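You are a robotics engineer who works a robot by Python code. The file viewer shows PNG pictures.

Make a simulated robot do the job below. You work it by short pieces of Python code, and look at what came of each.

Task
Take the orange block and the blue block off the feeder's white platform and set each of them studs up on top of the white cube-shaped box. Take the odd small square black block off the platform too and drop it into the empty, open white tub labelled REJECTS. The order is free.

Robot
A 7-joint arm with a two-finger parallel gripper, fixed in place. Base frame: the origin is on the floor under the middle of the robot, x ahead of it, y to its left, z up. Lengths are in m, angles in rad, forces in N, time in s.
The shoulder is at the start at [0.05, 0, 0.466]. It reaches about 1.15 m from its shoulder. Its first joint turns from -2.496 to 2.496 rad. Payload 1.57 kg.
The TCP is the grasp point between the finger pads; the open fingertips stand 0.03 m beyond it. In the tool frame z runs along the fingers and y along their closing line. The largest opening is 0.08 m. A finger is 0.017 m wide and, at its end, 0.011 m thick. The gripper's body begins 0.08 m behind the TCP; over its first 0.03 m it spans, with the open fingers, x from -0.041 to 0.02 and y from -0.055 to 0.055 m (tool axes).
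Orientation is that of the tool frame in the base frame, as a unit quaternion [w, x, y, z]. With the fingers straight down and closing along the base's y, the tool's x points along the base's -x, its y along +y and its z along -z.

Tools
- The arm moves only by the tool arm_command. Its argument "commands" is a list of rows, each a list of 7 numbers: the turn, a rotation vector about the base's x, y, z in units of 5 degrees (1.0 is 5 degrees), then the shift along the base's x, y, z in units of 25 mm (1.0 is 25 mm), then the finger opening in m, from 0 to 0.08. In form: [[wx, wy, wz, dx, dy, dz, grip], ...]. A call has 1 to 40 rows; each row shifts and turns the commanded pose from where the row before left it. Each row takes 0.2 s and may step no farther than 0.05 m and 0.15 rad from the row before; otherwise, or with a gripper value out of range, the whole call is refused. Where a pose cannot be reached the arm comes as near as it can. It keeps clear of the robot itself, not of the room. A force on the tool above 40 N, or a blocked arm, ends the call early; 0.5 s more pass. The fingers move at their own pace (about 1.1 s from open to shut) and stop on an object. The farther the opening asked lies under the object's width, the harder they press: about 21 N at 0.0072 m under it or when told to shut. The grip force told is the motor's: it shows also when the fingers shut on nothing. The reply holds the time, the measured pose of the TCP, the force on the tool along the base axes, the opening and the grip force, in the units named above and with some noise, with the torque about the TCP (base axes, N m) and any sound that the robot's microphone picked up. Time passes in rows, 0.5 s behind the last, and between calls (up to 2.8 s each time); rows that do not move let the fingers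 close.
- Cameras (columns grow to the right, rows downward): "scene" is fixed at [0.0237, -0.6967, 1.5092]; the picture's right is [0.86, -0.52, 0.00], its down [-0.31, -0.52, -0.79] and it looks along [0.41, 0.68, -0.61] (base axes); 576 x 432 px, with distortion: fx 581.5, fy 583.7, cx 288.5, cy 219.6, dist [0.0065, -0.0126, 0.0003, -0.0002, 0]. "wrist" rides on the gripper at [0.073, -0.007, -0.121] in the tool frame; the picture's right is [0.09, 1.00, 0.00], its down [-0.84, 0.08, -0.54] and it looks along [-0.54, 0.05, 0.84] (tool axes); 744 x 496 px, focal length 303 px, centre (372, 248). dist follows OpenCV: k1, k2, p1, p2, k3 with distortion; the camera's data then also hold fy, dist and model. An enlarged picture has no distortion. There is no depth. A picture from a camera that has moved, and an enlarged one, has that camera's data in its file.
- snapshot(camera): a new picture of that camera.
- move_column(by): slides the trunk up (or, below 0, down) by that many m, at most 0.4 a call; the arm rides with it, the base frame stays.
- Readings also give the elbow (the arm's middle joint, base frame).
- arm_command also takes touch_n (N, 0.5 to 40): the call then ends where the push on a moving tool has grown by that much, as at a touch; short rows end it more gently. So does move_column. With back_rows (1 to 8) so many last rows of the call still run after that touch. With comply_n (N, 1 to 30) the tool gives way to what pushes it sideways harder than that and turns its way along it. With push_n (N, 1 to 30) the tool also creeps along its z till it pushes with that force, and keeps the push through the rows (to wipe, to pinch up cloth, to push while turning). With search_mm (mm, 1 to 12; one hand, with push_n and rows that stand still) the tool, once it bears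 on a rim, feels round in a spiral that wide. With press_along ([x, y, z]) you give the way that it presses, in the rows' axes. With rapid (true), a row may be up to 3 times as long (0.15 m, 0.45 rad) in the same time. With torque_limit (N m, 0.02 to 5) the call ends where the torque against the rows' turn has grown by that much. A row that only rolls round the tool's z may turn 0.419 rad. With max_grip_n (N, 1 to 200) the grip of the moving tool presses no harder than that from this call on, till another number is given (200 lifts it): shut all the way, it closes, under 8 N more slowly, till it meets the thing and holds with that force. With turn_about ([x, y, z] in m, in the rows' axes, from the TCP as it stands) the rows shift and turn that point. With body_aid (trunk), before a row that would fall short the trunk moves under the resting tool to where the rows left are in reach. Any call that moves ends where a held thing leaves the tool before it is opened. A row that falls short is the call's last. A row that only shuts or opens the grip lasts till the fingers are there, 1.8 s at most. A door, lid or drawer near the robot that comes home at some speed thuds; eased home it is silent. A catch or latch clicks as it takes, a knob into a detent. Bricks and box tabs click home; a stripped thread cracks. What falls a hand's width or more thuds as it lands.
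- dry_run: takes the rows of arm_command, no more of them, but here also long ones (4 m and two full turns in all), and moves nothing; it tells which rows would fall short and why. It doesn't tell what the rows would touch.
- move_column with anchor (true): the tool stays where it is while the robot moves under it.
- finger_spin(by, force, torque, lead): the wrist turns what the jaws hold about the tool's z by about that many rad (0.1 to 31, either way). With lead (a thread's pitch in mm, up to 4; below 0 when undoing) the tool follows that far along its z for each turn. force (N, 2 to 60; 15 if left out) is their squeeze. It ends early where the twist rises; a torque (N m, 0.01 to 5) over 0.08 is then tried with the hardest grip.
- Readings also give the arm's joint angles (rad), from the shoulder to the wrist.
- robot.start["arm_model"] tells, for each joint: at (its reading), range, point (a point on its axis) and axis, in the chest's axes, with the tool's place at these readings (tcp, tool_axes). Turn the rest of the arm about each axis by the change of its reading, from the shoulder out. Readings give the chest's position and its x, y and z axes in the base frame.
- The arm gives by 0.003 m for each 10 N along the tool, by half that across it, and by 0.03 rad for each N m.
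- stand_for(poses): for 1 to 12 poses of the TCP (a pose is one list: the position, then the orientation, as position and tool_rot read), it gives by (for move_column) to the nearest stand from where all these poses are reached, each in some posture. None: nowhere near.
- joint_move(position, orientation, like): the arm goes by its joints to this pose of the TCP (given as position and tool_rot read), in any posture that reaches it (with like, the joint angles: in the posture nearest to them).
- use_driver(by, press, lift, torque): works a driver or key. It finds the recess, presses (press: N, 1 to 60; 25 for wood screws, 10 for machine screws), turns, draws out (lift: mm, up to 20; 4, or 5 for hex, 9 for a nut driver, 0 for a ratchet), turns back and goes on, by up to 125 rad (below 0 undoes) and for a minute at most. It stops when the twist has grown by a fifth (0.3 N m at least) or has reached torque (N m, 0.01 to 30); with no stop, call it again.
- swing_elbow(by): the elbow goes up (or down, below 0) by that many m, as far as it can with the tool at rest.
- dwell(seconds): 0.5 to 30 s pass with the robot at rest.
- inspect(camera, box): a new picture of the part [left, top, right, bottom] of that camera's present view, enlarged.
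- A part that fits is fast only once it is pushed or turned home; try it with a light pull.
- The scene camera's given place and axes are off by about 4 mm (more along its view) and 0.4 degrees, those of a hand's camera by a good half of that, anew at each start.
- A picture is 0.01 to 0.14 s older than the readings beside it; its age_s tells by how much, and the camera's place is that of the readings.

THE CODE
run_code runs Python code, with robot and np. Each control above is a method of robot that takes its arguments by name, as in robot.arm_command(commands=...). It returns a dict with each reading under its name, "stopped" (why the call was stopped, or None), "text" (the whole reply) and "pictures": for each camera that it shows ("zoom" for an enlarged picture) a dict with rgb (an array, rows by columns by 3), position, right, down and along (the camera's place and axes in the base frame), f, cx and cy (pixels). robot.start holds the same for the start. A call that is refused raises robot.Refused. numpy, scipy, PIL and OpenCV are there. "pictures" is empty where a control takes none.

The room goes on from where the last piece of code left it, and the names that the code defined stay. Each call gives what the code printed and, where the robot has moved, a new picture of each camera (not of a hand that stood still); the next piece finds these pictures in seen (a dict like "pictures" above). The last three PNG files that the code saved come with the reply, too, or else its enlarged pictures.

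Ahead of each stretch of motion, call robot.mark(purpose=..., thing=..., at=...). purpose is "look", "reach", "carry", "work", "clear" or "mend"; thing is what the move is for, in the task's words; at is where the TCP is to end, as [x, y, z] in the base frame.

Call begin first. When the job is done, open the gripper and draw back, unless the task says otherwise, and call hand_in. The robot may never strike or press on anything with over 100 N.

Request:
begin()

```text
The code runs in /workdir/runs/start0.
t: 0.0
position: [0.1912, -0.4655, 0.7379]
tool_rot: [0.0, -0.001, 1.0, 0.0]
force: [-0.4, -0.3, 0.3]
ft_torque: [0.0, 0.01, 0.02]
finger_gap: 0.0801
grasp_force: 0.1
joint angles: [1.201, 0.099, 0.047, 0.291, -0.093, 0.559, -1.239]
elbow: [0.1149, -0.2378, 1.0317]
trunk travel left (down, up): [-0.186, 0.024]
chest position: [0.0001, -0.0006, 0.5507]
chest axes: [[1.0, 0.0, 0.0001], [0.0, 1.0, 0.0011], [-0.0001, -0.0011, 1.0]]
at 0 s; pictures: scene, wrist
```

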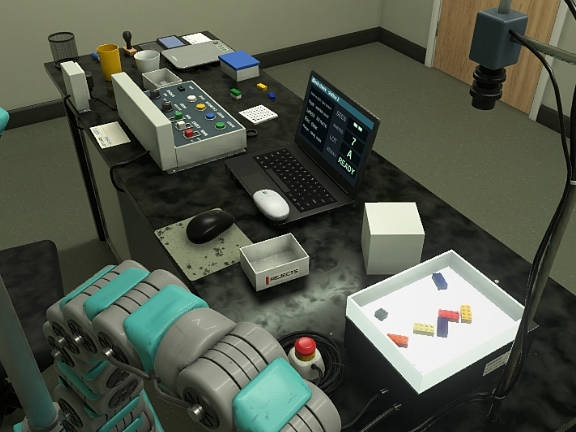

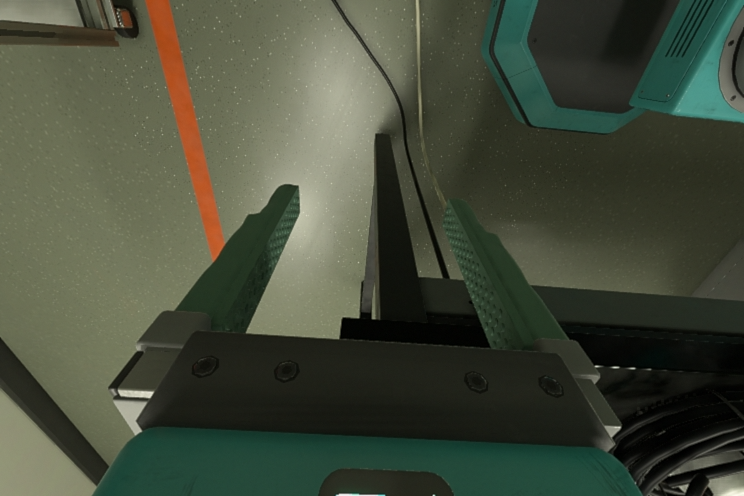

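```python
print(robot.start.keys())
print(robot.start['arm_model'])
for k,v in robot.start['pictures'].items():
    print(k,{a:b for a,b in v.items() if a!='rgb'})
from PIL import Image
z1=robot.inspect(camera='scene',box=[335,240,545,400])
Image.fromarray(z1['pictures']['zoom']['rgb']).save('a.png')
print({a:b for a,b in z1['pictures']['zoom'].items() if a!='rgb'}, z1['pictures']['zoom']['rgb'].shape)
z2=robot.inspect(camera='scene',box=[230,185,440,305])
Image.fromarray(z2['pictures']['zoom']['rgb']).save('b.png')
z3=robot.inspect(camera='scene',box=[366,266,486,356])
Image.fromarray(z3['pictures']['zoom']['rgb']).save('c.png')
```

```text
dict_keys(['stopped', 'text', 't', 'position', 'tool_rot', 'force', 'ft_torque', 'finger_gap', 'grasp_force', 'joint angles', 'elbow', 'trunk travel left (down, up)', 'chest position', 'chest axes', 'pictures', 'arm_model'])
{'at': [1.20079, 0.09948, 0.04782, 0.29147, -0.09215, 0.55816, -1.23988], 'range': [[-2.46091, 2.46091], [-0.41888, 0.64577], [-0.62832, 0.62832], [-0.29671, 0.64577], [-2.86234, 2.86234], [-0.68068, 0.68068], [-3.00197, 3.00197]], 'point': [[0.05, 0.0005, -0.0847], [0.0578, -0.0192, 0.1424], [0.0699, -0.0597, 0.28], [0.114, -0.2385, 0.4813], [0.1373, -0.3061, 0.4889], [0.1913, -0.4629, 0.4032], [0.1913, -0.463, 0.3432]], 'axis': [[-0.0001, -0.0011, -1.0], [2.797, 1.0848, -0.0013], [0.6912, -1.7828, -0.5865], [3.7529, 1.3356, 0.3629], [0.3243, -0.94, 0.1056], [2.836, 0.9782, -0.0025], [-0.0002, -0.002, -1.0]], 'slides': [False, False, False, False, False, False, False], 'tcp': [0.1913, -0.4633, 0.1882], 'tool_axes': [[-1.0, -0.0012, 0.0002], [-0.0012, 1.0, -0.002], [-0.0002, -0.002, -1.0]]}
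scene {'position': array([ 0.0237, -0.6967,  1.5092]), 'right': array([ 0.8554, -0.518 ,  0.    ]), 'down': array([-0.3143, -0.519 , -0.7949]), 'along': array([ 0.4117,  0.6799, -0.6068]), 'f': 581.5, 'cx': 288.5, 'cy': 219.6, 'fy': 583.7, 'dist': array([ 0.0065, -0.0126,  0.0003, -0.0002,  0.    ]), 'model': 'radial', 'age_s': 0.093}
wrist {'position': array([ 0.1173, -0.4721,  0.8586]), 'right': array([-0.0938,  0.9956, -0.0012]), 'down': array([0.8371, 0.0796, 0.5411]), 'along': array([ 0.5389,  0.0498, -0.8409]), 'f': 303.0, 'cx': 372.0, 'cy': 248.0, 'age_s': 0.107}
{'position': array([ 0.0237, -0.6967,  1.5092]), 'right': array([ 0.8554, -0.518 ,  0.    ]), 'down': array([-0.3143, -0.519 , -0.7949]), 'along': array([ 0.4117,  0.6799, -0.6068]), 'f': 1589.0, 'cx': -125.9, 'cy': -55.6, 'age_s': 0.093} (435, 576, 3)
at 0 s; pictures: a.png, b.png, c.png
```

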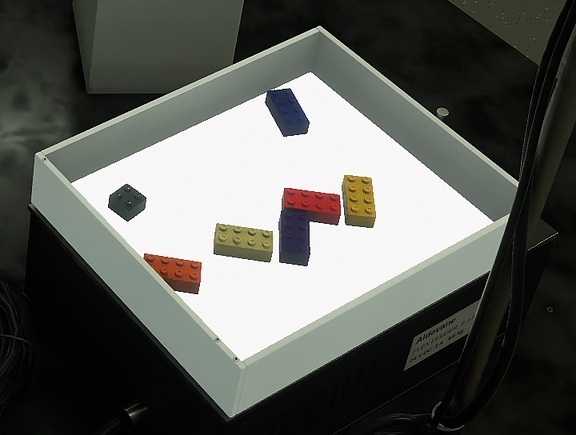

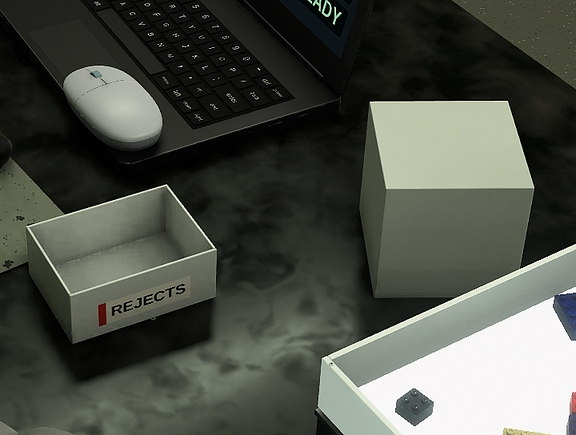

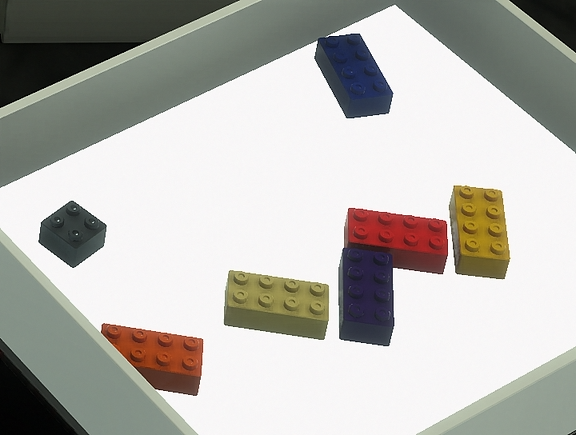

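```python
def zoom(cam,box,name=None):
    z=robot.inspect(camera=cam,box=box)['pictures']['zoom']
    if name: Image.fromarray(z['rgb']).save(name)
    return z
zb=zoom('scene',[416,262,464,298],'a.png')
zo=zoom('scene',[364,302,428,350],'b.png')
zp=zoom('scene',[410,297,480,345],'c.png')
for z in (zb,zo,zp): print({a:b for a,b in z.items() if a in('f','cx','cy')}, z['rgb'].shape)
```

```text
{'f': 6979.7, 'cx': -1529.9, 'cy': -504.7} (435, 576, 3)
{'f': 5239.2, 'cx': -680.3, 'cy': -736.9} (435, 576, 3)
{'f': 4790.5, 'cx': -1000.7, 'cy': -614.2} (435, 576, 3)
at 0 s; pictures: a.png, b.png, c.png
```

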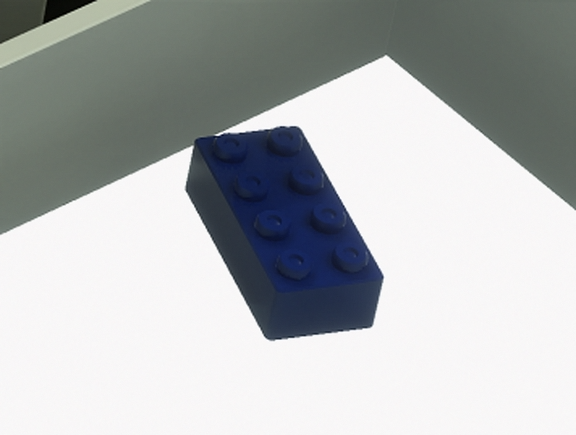

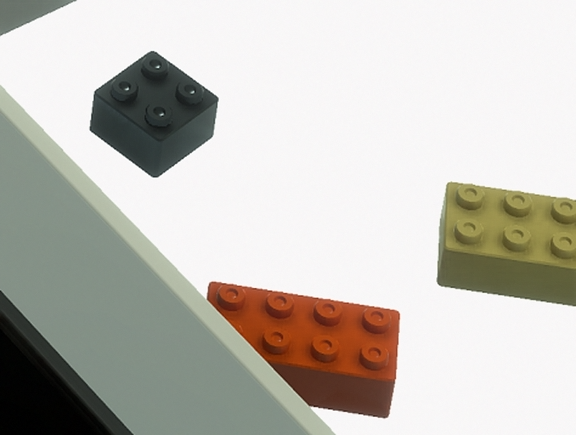

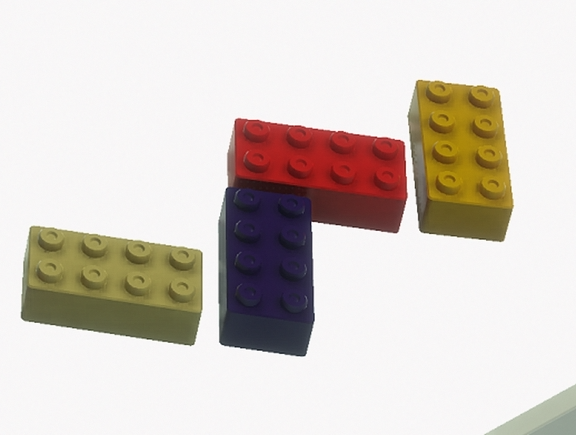

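```python
from scipy.optimize import least_squares
from scipy.spatial.transform import Rotation as Rot
def ray(c,u,v):
    d=np.array(c['along'])+np.array(c['right'])*(u-c['cx'])/c['f']+np.array(c['down'])*(v-c['cy'])/c.get('fy',c['f'])
    return d
def atz(c,u,v,z):
    d=ray(c,u,v); p=np.array(c['position']); return p+d*(z-p[2])/d[2]
def proj(c,P):
    P=np.atleast_2d(P)-np.array(c['position'])
    w=P@np.array(c['along'])
    return np.stack([c['cx']+c['f']*(P@np.array(c['right']))/w, c['cy']+c.get('fy',c['f'])*(P@np.array(c['down']))/w],1)
def fitstuds(c,pts,ij,pitch=0.008):
    pts=np.array(pts,float); ij=np.array(ij,float)*pitch
    def model(x):
        ca,sa=np.cos(x[3]),np.sin(x[3])
        return np.stack([x[0]+ca*ij[:,0]-sa*ij[:,1], x[1]+sa*ij[:,0]+ca*ij[:,1], np.full(len(ij),x[2])],1)
    best=None
    for a in np.arange(0,6.28,0.8):
        p0=atz(c,*pts.mean(0),0.83)
        r=least_squares(lambda x:(proj(c,model(x))-pts).ravel(),[*p0,a])
        if best is None or r.cost<best.cost: best=r
    return best.x[:3].round(4),round(np.degrees(best.x[3])%180,1),round(np.sqrt(2*best.cost/len(pts)),2)
ijv=[(1.5,.5),(1.5,-.5),(.5,.5),(.5,-.5),(-.5,.5),(-.5,-.5),(-1.5,.5),(-1.5,-.5)]
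print('blue',fitstuds(zb,[(230,143),(285,137),(250,182),(307,176),(271,221),(329,215),(293,262),(352,255)],ijv))
print('yellow',fitstuds(zp,[(439,88),(481,93),(442,119),(485,123),(445,150),(489,154),(449,181),(493,186)],ijv))
print('tan',fitstuds(zp,[(182,255),(182,288),(138,249),(138,281),(95,242),(94,275),(51,236),(50,268)],ijv))
print('orange',fitstuds(zo,[(376,316),(374,352),(327,309),(324,345),(279,301),(276,338),(231,294)],ijv[:7]))
print('black',fitstuds(zo,[(155,65),(190,89),(124,88),(159,112)],[(.5,.5),(.5,-.5),(-.5,.5),(-.5,-.5)]))
zc=zoom('scene',[345,192,455,282],'a.png')
zt=zoom('scene',[230,226,320,296],'b.png')
zf=zoom('scene',[300,200,576,432],'c.png')
for z in (zc,zt,zf): print({a:b for a,b in z.items() if a in('f','cx','cy')}, z['rgb'].shape)
```

```text
blue (array([ 0.5966, -0.2287,  0.8567]), np.float64(68.1), np.float64(1.02))
yellow (array([ 0.5844, -0.3014,  0.8524]), np.float64(50.0), np.float64(0.52))
tan (array([ 0.5152, -0.2846,  0.8416]), np.float64(137.4), np.float64(0.48))
orange (array([ 0.467 , -0.2801,  0.84  ]), np.float64(137.2), np.float64(0.49))
black (array([ 0.478 , -0.2274,  0.8428]), np.float64(10.9), np.float64(0.67))
{'f': 2822.4, 'cx': -253.1, 'cy': 133.4} (435, 576, 3)
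{'f': 3632.1, 'cx': 372.3, 'cy': -40.0} (435, 576, 3)
{'f': 1095.8, 'cx': 26.9, 'cy': 36.8} (435, 576, 3)
at 0 s; pictures: a.png, b.png, c.png
```

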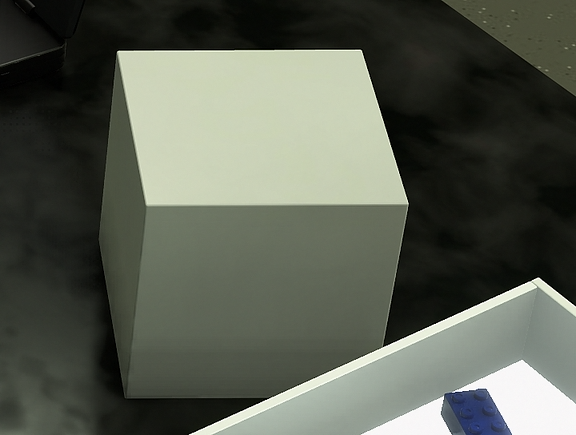

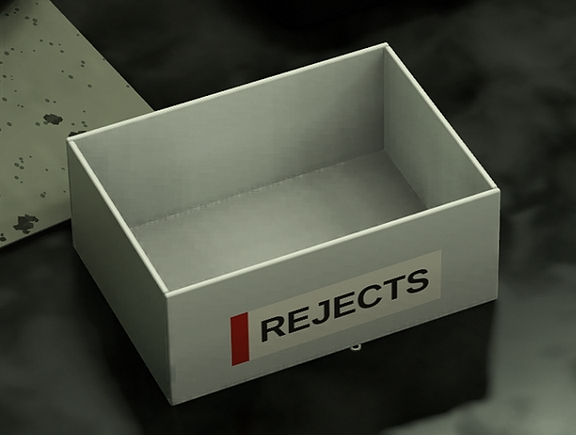

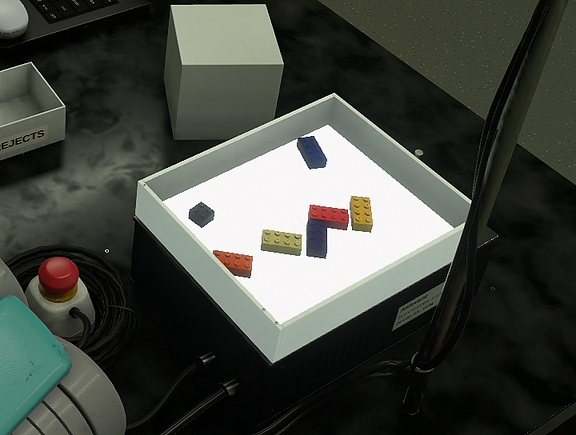

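```python
np.set_printoptions(precision=4,suppress=True)
S=robot.start['pictures']['scene']
Z1=z1['pictures']['zoom']
def vert(c,top,bot,zb_):
    B=atz(c,*bot,zb_)
    r=least_squares(lambda h:(proj(c,B+[0,0,h[0]])[0]-top),[0.05])
    return B,r.x[0]
for zt_ in (0.70,0.72,0.74,0.76):
    print('table',zt_)
    B,h=vert(zc,(146,206),(126,398),zt_); print(' cube',B,h)
    C=[atz(zc,*p,zt_+h) for p in [(146,206),(408,204),(361,50),(117,51)]]
    print('  ',np.array(C).mean(0),[round(np.linalg.norm(C[i]-C[i-1]),4) for i in range(4)])
    B,h=vert(zt,(166,294),(172,404),zt_); print(' tub',B,h)
    C=[atz(zt,*p,zt_+h) for p in [(166,294),(500,189),(387,43),(67,139)]]
    print('  ',np.array(C).mean(0),[round(np.linalg.norm(C[i]-C[i-1]),4) for i in range(4)])
B,h=vert(Z1,(319,31),(312,72),0.833); print('tray',B,h)
for p in [(35,153),(320,26),(243,364),(520,186)]: print(atz(Z1,*p,0.833+h))
for p in [(312,72),(72,182),(493,220)]: print('floor',atz(Z1,*p,0.833))
for z in (1.1,1.15,1.2,1.25,1.3): print(atz(S,483,106,z))
zz=zoom('scene',[400,0,576,200],'a.png')
zz2=zoom('scene',[0,220,360,432],'b.png')
zz3=zoom('wrist',[330,230,744,496],'c.png')
```

```text
table 0.7
 cube [ 0.6141 -0.0296  0.7   ] 0.10373380575567331
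   [ 0.6859 -0.0107  0.8037] [np.float64(0.1058), np.float64(0.1047), np.float64(0.1053), np.float64(0.1046)]
 tub [0.3986 0.0447 0.7   ] 0.047247001420326035
   [0.4597 0.0798 0.7472] [np.float64(0.0821), np.float64(0.1155), np.float64(0.0828), np.float64(0.1154)]
table 0.72
 cube [ 0.5995 -0.0461  0.72  ] 0.10116994500875995
   [ 0.6695 -0.0276  0.8212] [np.float64(0.1032), np.float64(0.1021), np.float64(0.1027), np.float64(0.1021)]
 tub [0.3893 0.0264 0.72  ] 0.04607925549485965
   [0.4489 0.0606 0.7661] [np.float64(0.0801), np.float64(0.1126), np.float64(0.0807), np.float64(0.1126)]
table 0.74
 cube [ 0.585  -0.0626  0.74  ] 0.09860608426413359
   [ 0.6532 -0.0446  0.8386] [np.float64(0.1006), np.float64(0.0995), np.float64(0.1001), np.float64(0.0995)]
 tub [0.38   0.0081 0.74  ] 0.044911509497250084
   [0.4381 0.0414 0.7849] [np.float64(0.078), np.float64(0.1098), np.float64(0.0787), np.float64(0.1097)]
table 0.76
 cube [ 0.5704 -0.0791  0.76  ] 0.09604222351863552
   [ 0.6368 -0.0615  0.856 ] [np.float64(0.098), np.float64(0.0969), np.float64(0.0975), np.float64(0.0969)]
 tub [ 0.3708 -0.0102  0.76  ] 0.04374376354066686
   [0.4274 0.0222 0.8037] [np.float64(0.076), np.float64(0.1069), np.float64(0.0766), np.float64(0.1069)]
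tray [ 0.6511 -0.1971  0.833 ] 0.033870406158788856
[ 0.4365 -0.1915  0.8669]
[ 0.6541 -0.193   0.8669]
[ 0.4384 -0.3643  0.8669]
[ 0.6519 -0.3521  0.8669]
floor [ 0.6511 -0.1971  0.833 ]
floor [ 0.4628 -0.1956  0.833 ]
floor [ 0.6506 -0.3443  0.833 ]
[ 0.7107 -0.1467  1.1   ]
[ 0.6267 -0.2139  1.15  ]
[ 0.5428 -0.2811  1.2   ]
[ 0.4588 -0.3483  1.25  ]
[ 0.3749 -0.4155  1.3   ]
at 0 s; pictures: a.png, b.png, c.png
```

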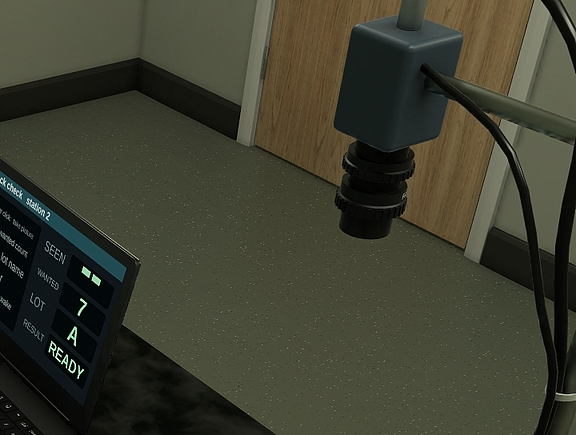

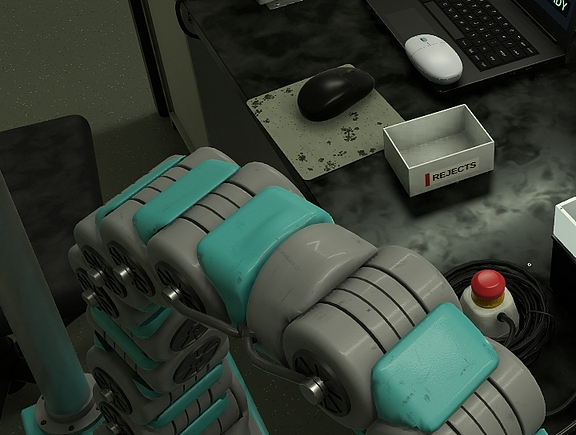

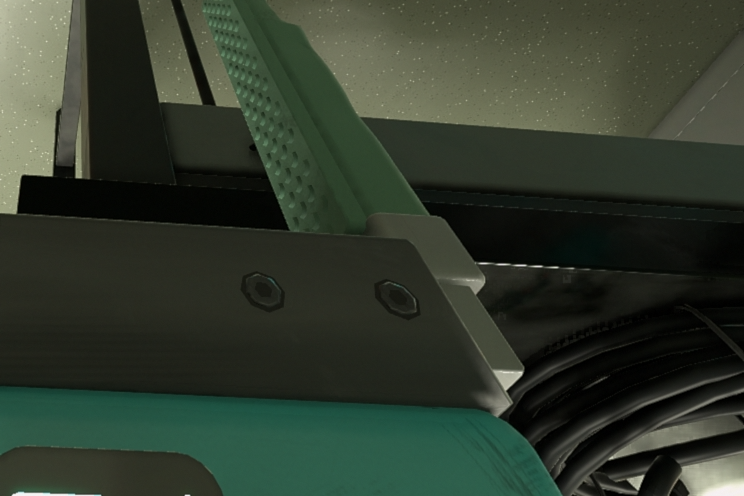

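```python
import cv2
am=robot.start['arm_model']
def Rv(ax,a): return Rot.from_rotvec(np.array(ax,float)*a).as_matrix()
D=0.072
def fk(q,chest_z=0.5507,L5=0.0635):
    # local frame: z along the arm, y the pitch axis
    R=Rv([0,0,-1],q[0]); p=np.array([0.05,0,chest_z+0.0002]); J=[]
    def add(name,ax,a,l):
        nonlocal R,p
        J.append((name,p.copy(),R@np.array(ax,float),R.copy())); R=R@Rv(ax,a); p=p+R[:,2]*l
    for i in range(3): add('2',[0,1,0],q[1],D)
    for i in range(2): add('3',[1,0,0],q[2],D)
    for i in range(4): add('4',[0,1,0],q[3],D)
    add('5',[0,0,1],q[4],L5)
    for i in range(3): add('6',[0,1,0],q[5],D if i<2 else 0.06)
    add('7',[0,0,1],q[6],0.155)
    return J,p,R
J,p,R=fk(am['at'],0)
for j in J: print(j[0],j[1],j[2])
print(p,R)
J,p,R=fk(robot.start['joint angles'])
za=zoom('scene',[120,272,360,432])
im=np.ascontiguousarray(za['rgb']); im=cv2.resize(im,None,fx=2,fy=2,interpolation=cv2.INTER_CUBIC)
Image.fromarray(im).save('b.png')
for n,pp,ax,RR in J:
    if n in '46':
        for s in (-0.05,0.05):
            t=np.linspace(0,6.3,40); C=pp+ax*s+0.04*(np.outer(np.cos(t),RR[:,0])+np.outer(np.sin(t),RR[:,2]))
            cv2.polylines(im,[(proj(za,C)*2).astype(np.int32)],False,(255,0,0) if s<0 else (255,255,0),1)
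        cv2.polylines(im,[(proj(za,np.array([pp-ax*0.05,pp+ax*0.05]))*2).astype(np.int32)],False,(0,0,255),1)
Image.fromarray(im).save('a.png')
for z in (0.72,0.735,0.75): print('pole base',atz(zf,411,410,z))
```

```text
2 [0.05   0.     0.0002] [0.9323 0.3616 0.    ]
2 [ 0.0526 -0.0067  0.0718] [0.9323 0.3616 0.    ]
2 [ 0.0577 -0.0199  0.1424] [0.9323 0.3616 0.    ]
3 [ 0.0654 -0.0397  0.2112] [ 0.3456 -0.8911 -0.294 ]
3 [ 0.0698 -0.0606  0.28  ] [ 0.3456 -0.8911 -0.294 ]
4 [ 0.071  -0.0828  0.3485] [0.9382 0.3338 0.0913]
4 [ 0.0793 -0.1224  0.408 ] [0.9382 0.3338 0.0913]
4 [ 0.0941 -0.1762  0.4535] [0.9382 0.3338 0.0913]
4 [ 0.1139 -0.2396  0.4812] [0.9382 0.3338 0.0913]
5 [ 0.1373 -0.3073  0.4888] [ 0.3243 -0.9402  0.1046]
6 [ 0.1579 -0.367   0.4954] [ 0.9453  0.3261 -0.0002]
6 [ 0.179  -0.4282  0.4639] [ 0.9453  0.3261 -0.0002]
6 [ 0.1914 -0.4643  0.4028] [ 0.9453  0.3261 -0.0002]
7 [ 0.1914 -0.4644  0.3428] [ 0.0001 -0.0011 -1.    ]
[ 0.1914 -0.4645  0.1878] [[-1.     -0.0012  0.0001]
 [-0.0012  1.     -0.0011]
 [-0.0001 -0.0011 -1.    ]]
pole base [ 0.5674 -0.4075  0.72  ]
pole base [ 0.557 -0.413  0.735]
pole base [ 0.5467 -0.4185  0.75  ]
at 0 s; pictures: b.png, a.png
```

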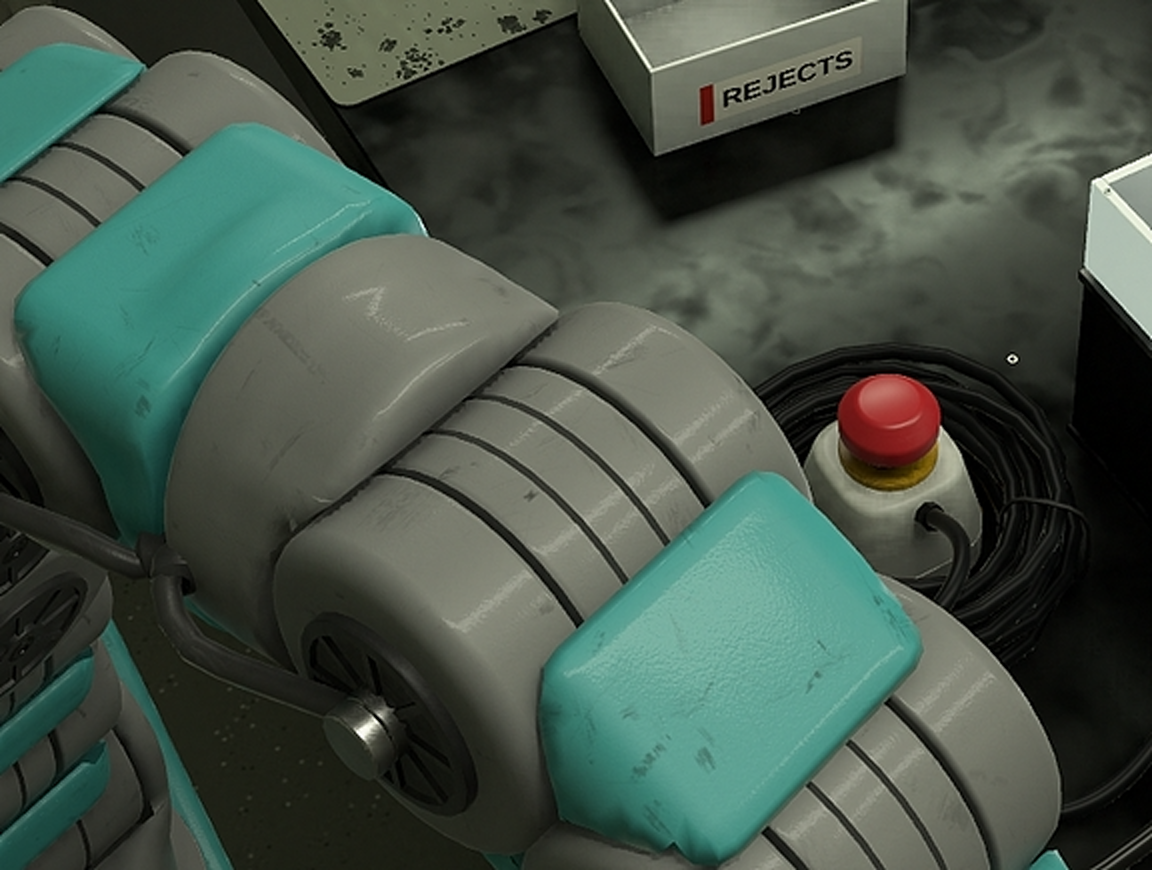

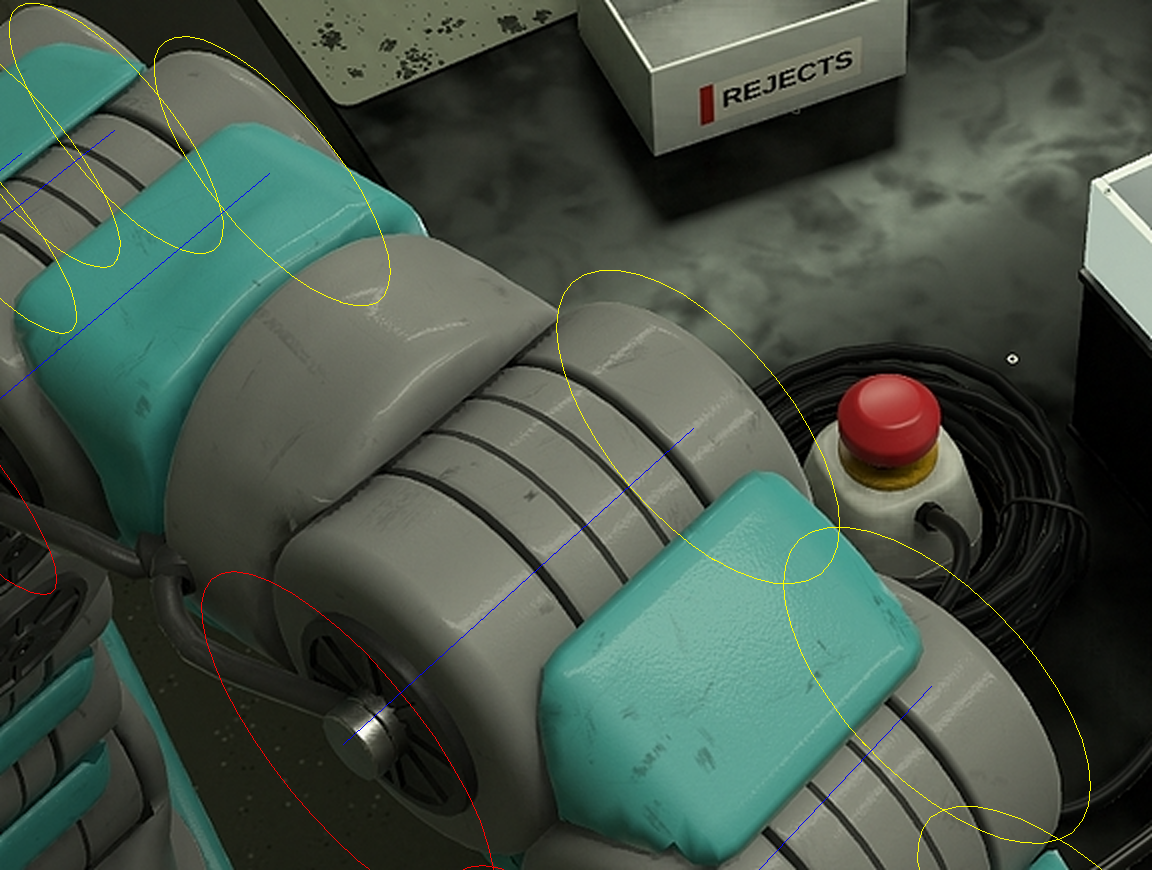

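```python
rng_=np.array(am['range'])
def quat(R):
    x,y,z,w=Rot.from_matrix(R).as_quat(); return [w,x,y,z]
def q2R(q): return Rot.from_quat([q[1],q[2],q[3],q[0]]).as_matrix()
R0=np.diag([-1.,1,-1])
def ik(p,R,q0=None,cz=0.574,tries=1):
    best=None
    for t in range(tries):
        if q0 is None or t>0:
            q=np.array([-np.arctan2(p[1],p[0]-0.05),0.15,0,0.1,0,0.6,0])
            if t>0: q=np.clip(q+np.random.randn(7)*[.4,.1,.3,.1,.5,.05,1],rng_[:,0]+1e-3,rng_[:,1]-1e-3)
        else: q=np.clip(q0,rng_[:,0]+1e-4,rng_[:,1]-1e-4)
        qs=q.copy()
        def f(q):
            J,pp,RR=fk(q,cz); return np.r_[pp-p,0.3*Rot.from_matrix(RR@R.T).as_rotvec(),1e-4*(q-qs)]
        r=least_squares(f,q,bounds=(rng_[:,0],rng_[:,1]),max_nfev=60)
        if best is None or r.cost<best.cost: best=r
    return best.x,np.linalg.norm(best.fun[:6])
def toolR(yaw,lean=0,leandir=0):
    # yaw about z (deg) from default; lean: fingertips point toward azimuth leandir
    a=np.radians(leandir)
    return Rv([np.sin(a),-np.cos(a),0],np.radians(lean))@Rv([0,0,1],np.radians(yaw))@R0
for name,P in dict(orange=[.466,-.283,.865],orange_up=[.466,-.283,.92],black=[.477,-.228,.865],black_up=[.477,-.228,.92],blue=[.607,-.22,.865],blue_up=[.607,-.22,.92],cube=[.635,-.05,.868],cube_up=[.635,-.05,.90],tub=[.44,.045,.82]).items():
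    az=np.degrees(np.arctan2(P[1],P[0]-.05))
    out=[]
    for cz in (0.5507,0.574):
        for l in range(0,40,1):
            q,e=ik(np.array(P),toolR(0,l,az),cz=cz)
            if e<3e-4: out.append((l,q.round(2))); break
    print(name,round(az),out)
print(robot.stand_for(poses=[[.607,-.22,.865]+quat(toolR(0))])['text'])
print(robot.stand_for(poses=[[.466,-.283,.865]+quat(toolR(0))])['text'])
```

```text
orange -34 [(7, array([ 0.56,  0.13,  0.02,  0.15, -0.04,  0.68, -0.59])), (4, array([ 0.56,  0.13,  0.02,  0.17, -0.04,  0.67, -0.59]))]
orange_up -34 [(16, array([ 0.57,  0.11,  0.01,  0.13, -0.03,  0.67, -0.59])), (12, array([ 0.57,  0.12,  0.01,  0.14, -0.03,  0.68, -0.59]))]
black -28 [(6, array([ 0.45,  0.11,  0.02,  0.17, -0.04,  0.68, -0.48])), (3, array([ 0.44,  0.11,  0.02,  0.18, -0.05,  0.67, -0.48]))]
black_up -28 [(15, array([ 0.45,  0.09,  0.01,  0.15, -0.04,  0.67, -0.48])), (11, array([ 0.45,  0.1 ,  0.02,  0.16, -0.04,  0.67, -0.48]))]
blue -22 [(15, array([ 0.4 ,  0.2 , -0.01,  0.07,  0.02,  0.67, -0.37])), (12, array([ 0.39,  0.21, -0.01,  0.08,  0.01,  0.67, -0.37]))]
blue_up -22 [(23, array([ 0.4 ,  0.19, -0.01,  0.04,  0.02,  0.67, -0.37])), (19, array([ 0.4 ,  0.2 , -0.01,  0.04,  0.02,  0.68, -0.37]))]
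cube -5 [(14, array([ 0.09,  0.19, -0.  ,  0.07,  0.  ,  0.68, -0.08])), (11, array([ 0.09,  0.2 , -0.  ,  0.08,  0.  ,  0.67, -0.09]))]
cube_up -5 [(19, array([ 0.09,  0.18, -0.  ,  0.06,  0.  ,  0.67, -0.08])), (15, array([ 0.09,  0.19, -0.  ,  0.06,  0.  ,  0.68, -0.09]))]
tub 7 [(0, array([-0.1 ,  0.03, -0.01,  0.3 ,  0.02,  0.63,  0.1 ])), (0, array([-0.09,  0.02, -0.01,  0.32,  0.03,  0.6 ,  0.1 ]))]
by: None
by: None
at 0 s; pictures: scene, wrist
```

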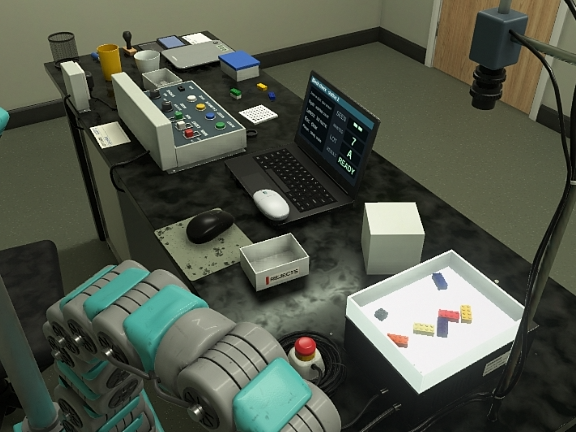

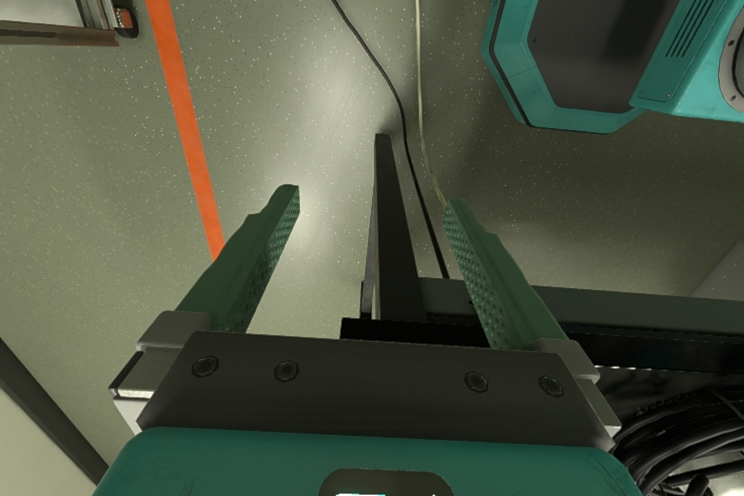

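```python
wl=zoom('wrist',[140,170,380,350],'a.png')
wr=zoom('wrist',[400,180,640,360],'b.png')
print(wl['rgb'].shape,{a:b for a,b in wl.items() if a!='rgb'})
W0=robot.start['pictures']['wrist']
for p in [(342,338),(600,367),(740,375)]: print(atz(W0,*p,0.735))
for p in [(170,285),(66,112),(115,195)]: print(atz(S,*p,0.735))
zz=zoom('scene',[440,100,576,432],'c.png')
```

```text
(496, 744, 3) {'position': array([ 0.1173, -0.4721,  0.8586]), 'right': array([-0.0938,  0.9956, -0.0012]), 'down': array([0.8371, 0.0796, 0.5411]), 'along': array([ 0.5389,  0.0498, -0.8409]), 'f': 834.9, 'cx': 680.6, 'cy': 214.9, 'age_s': 0.107}
[ 0.2621 -0.4767  0.735 ]
[ 0.2739 -0.309   0.735 ]
[ 0.2731 -0.2126  0.735 ]
[0.2486 0.1125 0.735 ]
[0.2631 0.9413 0.735 ]
[0.2529 0.4597 0.735 ]
at 0 s; pictures: a.png, b.png, c.png
```

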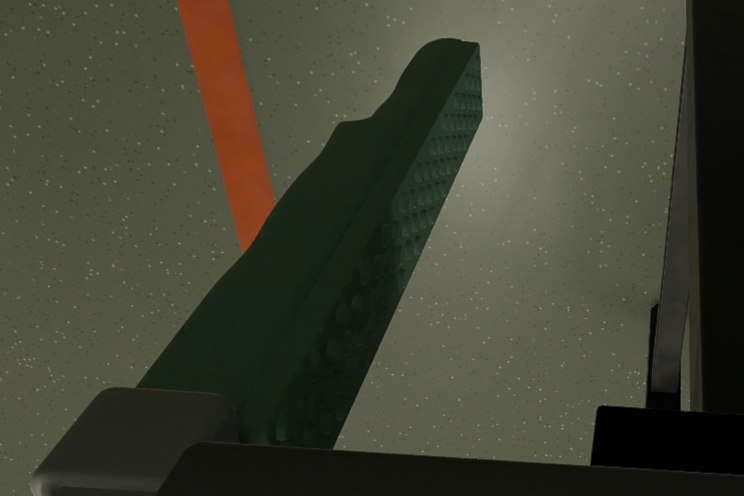

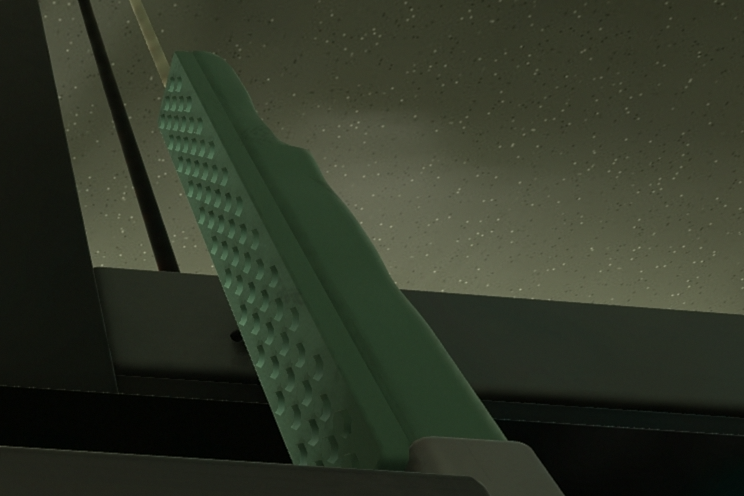

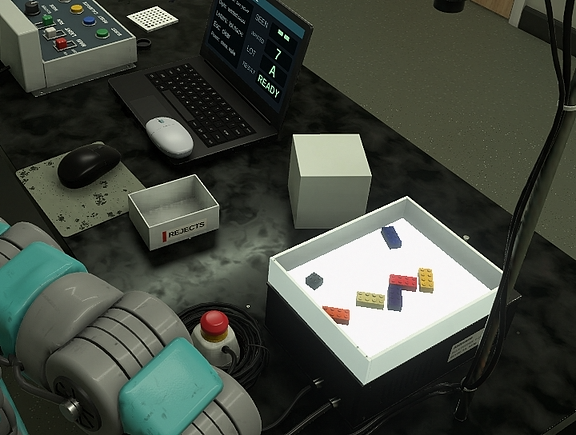

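```python
def tool_cam(c,st):
    R=q2R(st['tool_rot']); p=np.array(st['position']); d=dict(c)
    d['position']=R.T@(np.array(c['position'])-p)
    for k in('right','down','along'): d[k]=R.T@np.array(c[k])
    return d
def atax(c,u,v,ax,val):
    d=ray(c,u,v); p=np.array(c['position']); return p+d*(val-p[ax])/d[ax]
tl,tr=tool_cam(wl,robot.start),tool_cam(wr,robot.start)
print('L',[atax(tl,*p,1,-0.04) for p in [(479,43),(483,118),(333,448)]])
print('R',[atax(tr,*p,1,0.04) for p in [(175,53),(160,128),(295,464)]])
print('Lout',np.array([atax(tl,*p,0,0.0085) for p in [(479,43),(445,38),(422,48),(372,118),(340,123),(246,253),(137,386)]]))
print('Rout',np.array([atax(tr,*p,0,0.0085) for p in [(175,53),(210,53),(232,68),(275,141),(308,151),(402,290),(505,439)]]))

from scipy.interpolate import PchipInterpolator
def pose(st): return np.array(st['position'],float),q2R(st['tool_rot'])
def path(st,wps,g0=None,vmax=0.028,wmax=0.11,ramp=3):
    """wps: list of (p,R,grip). A flowing path through them; returns rows and the poses."""
    p0,Rs=pose(st) if isinstance(st,dict) else st
    if g0 is None: g0=G
    P=[p0]+[np.array(w[0],float) for w in wps]; Rl=[Rs]+[w[1] for w in wps]; Gs=[g0]+[w[2] for w in wps]
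    V=[Rot.from_matrix(R@Rs.T).as_rotvec() for R in Rl]
    seg=[max(np.linalg.norm(P[i+1]-P[i])/vmax,Rot.from_matrix(Rl[i+1]@Rl[i].T).magnitude()/wmax,1e-3) for i in range(len(wps))]
    s=np.r_[0,np.cumsum(seg)]
    f=PchipInterpolator(s,np.c_[P,V,Gs])
    n=1
    while True:
        k=np.arange(n); w=np.minimum(1,np.minimum(k+1,n-k)/(ramp+0.0))
        if w.sum()>=s[-1]: break
        n+=1
    u=np.cumsum(w)/w.sum()*s[-1]
    rows=[];poses=[];pp,RR=p0,Rs
    for x in f(u):
        R=Rot.from_rotvec(x[3:6]).as_matrix()@Rs
        rows.append([float(a) for a in np.r_[Rot.from_matrix(R@RR.T).as_rotvec()/np.radians(5),(x[:3]-pp)/0.025,np.clip(x[6],0,0.08)]])
        pp,RR=x[:3],R; poses.append((pp,RR))
    return rows,poses
G=0.08
LENS=np.array([0.545,-0.278,1.19]); POLE=np.array([0.545,-0.42])
def cyl_d(P,c,ax,r,h):
    d=P-c; a=d@ax; rr=np.linalg.norm(d-np.outer(a,ax),axis=1)
    return np.hypot(np.maximum(np.abs(a)-h,0),np.maximum(rr-r,0))
def clear(q,cz=0.574):
    J,p,R=fk(q,cz)
    Lp=np.array([LENS+[0,0,z] for z in np.arange(0.015,0.12,0.01)]); Lr=np.where(Lp[:,2]<LENS[2]+0.05,0.018,0.032)
    Pp=np.array([[*POLE,z] for z in np.arange(0.76,1.35,0.01)])
    parts=[(pp,ax,0.043,0.05) for n,pp,ax,RR in J if n in '456']
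    parts+=[(p-R[:,2]*0.13,R[:,2],0.065,0.05),(p+R@[0.073,-0.007,-0.125],R[:,2],0.035,0.025)]
    return min((cyl_d(Lp,*a)-Lr).min() for a in parts), min((cyl_d(Pp,*a)-0.025).min() for a in parts)
def check(poses,q0,cz=0.574,every=1):
    q=np.array(q0)
    for i,(p,R) in enumerate(poses):
        q,e=ik(p,R,q,cz)
        if i%every==0 or i==len(poses)-1: print(i,'tip',p+R[:,2]*0.03,'err %.4f'%e,q.round(2),'lens %.3f pole %.3f'%clear(q,cz))
p0,Rs=pose(robot.start)
Rh=toolR(130,21,-40)
wps=[([0.215,-0.445,0.84],toolR(30,2,-60),0.07),([0.33,-0.36,0.925],toolR(85,13,-50),0.05),([0.445,-0.285,0.94],Rh,0.034)]
rows,poses=path((p0+[0,0,0.023],Rs),wps)
check(poses,robot.start['joint angles'])
print(robot.dry_run(commands=rows)['text'])
```

```text
L [array([ 0.0111, -0.04  ,  0.033 ]), array([-0.0054, -0.04  ,  0.0339]), array([-0.0052, -0.04  , -0.0535])]
R [array([0.0124, 0.04  , 0.0292]), array([-0.003,  0.04 ,  0.027]), array([-0.0033,  0.04  , -0.0551])]
Lout [[ 0.0085 -0.0414  0.0395]
 [ 0.0085 -0.0484  0.0405]
 [ 0.0085 -0.0515  0.0344]
 [ 0.0085 -0.0516  0.0035]
 [ 0.0085 -0.0559  0.0009]
 [ 0.0085 -0.0552 -0.0353]
 [ 0.0085 -0.056  -0.0588]]
Rout [[ 0.0085  0.0429  0.0387]
 [ 0.0085  0.0507  0.0403]
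 [ 0.0085  0.0535  0.0335]
 [ 0.0085  0.0528  0.0037]
 [ 0.0085  0.0576  0.0011]
 [ 0.0085  0.0575 -0.0353]
 [ 0.0085  0.0577 -0.06  ]]
0 tip [ 0.1921 -0.4646  0.7372] err 0.0000 [ 1.19  0.1   0.05  0.29 -0.1   0.57 -1.27] lens 0.338 pole 0.266
1 tip [ 0.1942 -0.4627  0.7496] err 0.0000 [ 1.17  0.1   0.06  0.27 -0.12  0.58 -1.34] lens 0.334 pole 0.264
2 tip [ 0.1986 -0.4591  0.7676] err 0.0000 [ 1.13  0.1   0.07  0.26 -0.14  0.6  -1.43] lens 0.327 pole 0.259
3 tip [ 0.2039 -0.4549  0.7843] err 0.0000 [ 1.09  0.1   0.08  0.24 -0.17  0.62 -1.52] lens 0.320 pole 0.254
4 tip [ 0.2102 -0.4501  0.7995] err 0.0000 [ 1.05  0.1   0.09  0.23 -0.19  0.63 -1.61] lens 0.310 pole 0.248
5 tip [ 0.217  -0.4447  0.8126] err 0.0000 [ 1.01  0.09  0.1   0.22 -0.21  0.64 -1.7 ] lens 0.300 pole 0.241
6 tip [ 0.2256 -0.4384  0.825 ] err 0.0000 [ 0.97  0.09  0.11  0.21 -0.23  0.65 -1.78] lens 0.288 pole 0.232
7 tip [ 0.2363 -0.4308  0.8372] err 0.0000 [ 0.93  0.09  0.11  0.2  -0.24  0.66 -1.86] lens 0.275 pole 0.222
8 tip [ 0.2486 -0.4222  0.849 ] err 0.0000 [ 0.89  0.08  0.11  0.2  -0.25  0.66 -1.93] lens 0.261 pole 0.211
9 tip [ 0.2622 -0.4129  0.86  ] err 0.0000 [ 0.84  0.08  0.11  0.2  -0.26  0.67 -2.  ] lens 0.247 pole 0.200
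10 tip [ 0.2768 -0.4031  0.8702] err 0.0000 [ 0.8   0.07  0.11  0.19 -0.26  0.67 -2.07] lens 0.233 pole 0.188
11 tip [ 0.2921 -0.3929  0.8792] err 0.0000 [ 0.75  0.07  0.11  0.19 -0.27  0.66 -2.13] lens 0.216 pole 0.177
12 tip [ 0.3076 -0.3826  0.8867] err 0.0000 [ 0.7   0.06  0.11  0.19 -0.28  0.66 -2.2 ] lens 0.200 pole 0.166
13 tip [ 0.3231 -0.3725  0.8926] err 0.0000 [ 0.67  0.06  0.11  0.19 -0.27  0.66 -2.27] lens 0.185 pole 0.156
14 tip [ 0.3381 -0.3627  0.8966] err 0.0000 [ 0.64  0.05  0.1   0.19 -0.26  0.65 -2.33] lens 0.173 pole 0.147
15 tip [ 0.3533 -0.353   0.9   ] err 0.0000 [ 0.61  0.05  0.1   0.2  -0.25  0.64 -2.4 ] lens 0.160 pole 0.139
16 tip [ 0.3689 -0.3431  0.9031] err 0.0000 [ 0.58  0.05  0.09  0.2  -0.25  0.64 -2.47] lens 0.148 pole 0.127
17 tip [ 0.385  -0.3332  0.9059] err 0.0000 [ 0.55  0.05  0.09  0.2  -0.24  0.63 -2.55] lens 0.137 pole 0.110
18 tip [ 0.4015 -0.3231  0.9083] err 0.0000 [ 0.52  0.05  0.08  0.2  -0.23  0.62 -2.62] lens 0.127 pole 0.096
19 tip [ 0.4184 -0.3128  0.9102] err 0.0000 [ 0.49  0.05  0.08  0.2  -0.23  0.61 -2.69] lens 0.119 pole 0.085
20 tip [ 0.4356 -0.3025  0.9114] err 0.0000 [ 0.46  0.05  0.07  0.2  -0.22  0.61 -2.76] lens 0.107 pole 0.078
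21 tip [ 0.4473 -0.2954  0.9119] err 0.0000 [ 0.44  0.05  0.07  0.2  -0.22  0.6  -2.81] lens 0.096 pole 0.077
22 tip [ 0.4532 -0.2919  0.912 ] err 0.0000 [ 0.4   0.05  0.08  0.2  -0.25  0.6  -2.83] lens 0.091 pole 0.077
every row is in reach
at 0 s; pictures: scene, wrist
```

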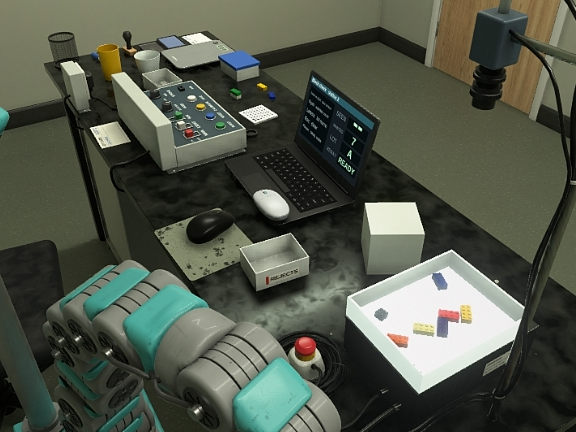

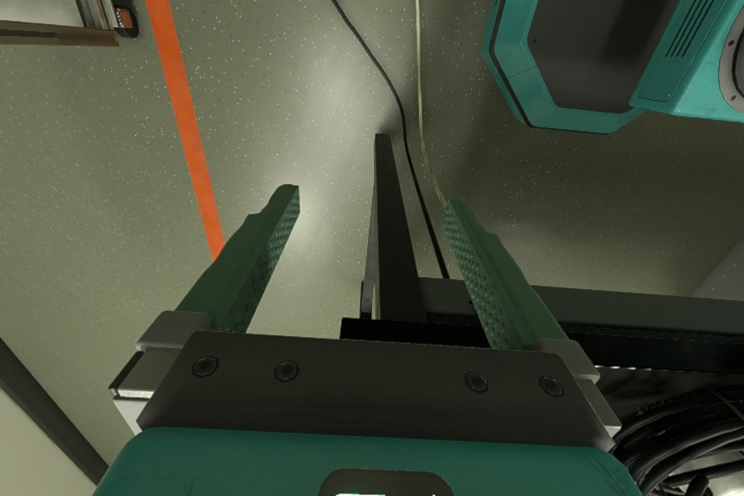

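```python
robot.mark(purpose='reach',thing='orange block',at=[0.445,-0.285,0.94])
st=robot.move_column(by=0.023)
print(st['text'])
rows,poses=path(st,wps,vmax=0.034,wmax=0.125)
st=robot.arm_command(commands=rows); G=0.034
print(st['text'])
st1=st; W1=st['pictures']['wrist']
```

```text
t: 0.9
position: [0.1905, -0.4649, 0.7601]
tool_rot: [0.0, -0.001, 1.0, 0.001]
force: [-0.6, 0.2, -0.1]
ft_torque: [-0.02, 0.0, -0.02]
finger_gap: 0.0801
grasp_force: 0.0
joint angles: [1.203, 0.099, 0.047, 0.29, -0.091, 0.56, -1.241]
elbow: [0.1148, -0.2386, 1.0537]
trunk travel left (down, up): [-0.209, 0.001]
chest position: [-0.0001, -0.0007, 0.5724]
chest axes: [[1.0, 0.0, 0.0001], [0.0, 1.0, 0.0011], [-0.0001, -0.0011, 1.0]]
t: 6.3
position: [0.4453, -0.2849, 0.9416]
tool_rot: [0.047, 0.891, -0.416, 0.176]
force: [-0.1, 0.1, 0.0]
ft_torque: [0.03, 0.0, 0.01]
finger_gap: 0.0329
grasp_force: 0.1
joint angles: [0.604, 0.058, 0.0, 0.201, -0.033, 0.599, -2.887]
elbow: [0.1879, -0.0949, 1.1092]
joints allow a turn about the tool's z of: [6.109, -0.175]
trunk travel left (down, up): [-0.209, 0.001]
chest position: [-0.0, 0.0001, 0.5729]
chest axes: [[1.0, 0.0, -0.0007], [0.0, 1.0, 0.0], [0.0007, 0.0, 1.0]]
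Traceback (most recent call last):
  File "code9", line 8, in <module>
    st1=st; W1=st['pictures']['wrist']
               ~~~~~~~~~~~~~~^^^^^^^^^
KeyError: 'wrist'
at 6 s; pictures: scene, wrist
```

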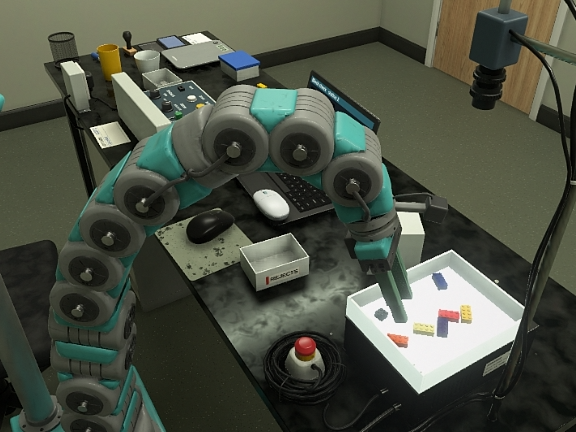

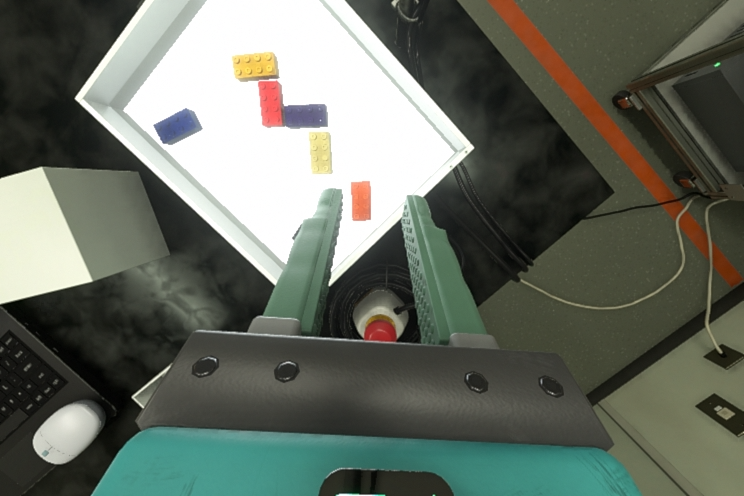

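```python
st1=st; W1=seen['wrist']
w1a=zoom('wrist',[290,120,440,220],'a.png')
w1b=zoom('wrist',[65,40,290,190],'b.png')
w1c=zoom('wrist',[270,130,510,290],'c.png')
for z in (w1a,w1b,w1c): print({a:b for a,b in z.items() if a!='rgb'})
```

```text
{'position': array([ 0.4589, -0.306 ,  1.081 ]), 'right': array([-0.6999, -0.7136, -0.0307]), 'down': array([-0.703 ,  0.6806,  0.2065]), 'along': array([-0.1264,  0.1661, -0.978 ]), 'f': 1502.7, 'cx': 406.7, 'cy': 634.9, 'age_s': 0.087}
{'position': array([ 0.4589, -0.306 ,  1.081 ]), 'right': array([-0.6999, -0.7136, -0.0307]), 'down': array([-0.703 ,  0.6806,  0.2065]), 'along': array([-0.1264,  0.1661, -0.978 ]), 'f': 1001.8, 'cx': 1015.1, 'cy': 687.8, 'age_s': 0.087}
{'position': array([ 0.4589, -0.306 ,  1.081 ]), 'right': array([-0.6999, -0.7136, -0.0307]), 'down': array([-0.703 ,  0.6806,  0.2065]), 'along': array([-0.1264,  0.1661, -0.978 ]), 'f': 939.2, 'cx': 316.2, 'cy': 365.8, 'age_s': 0.087}
at 6 s; pictures: a.png, b.png, c.png
```

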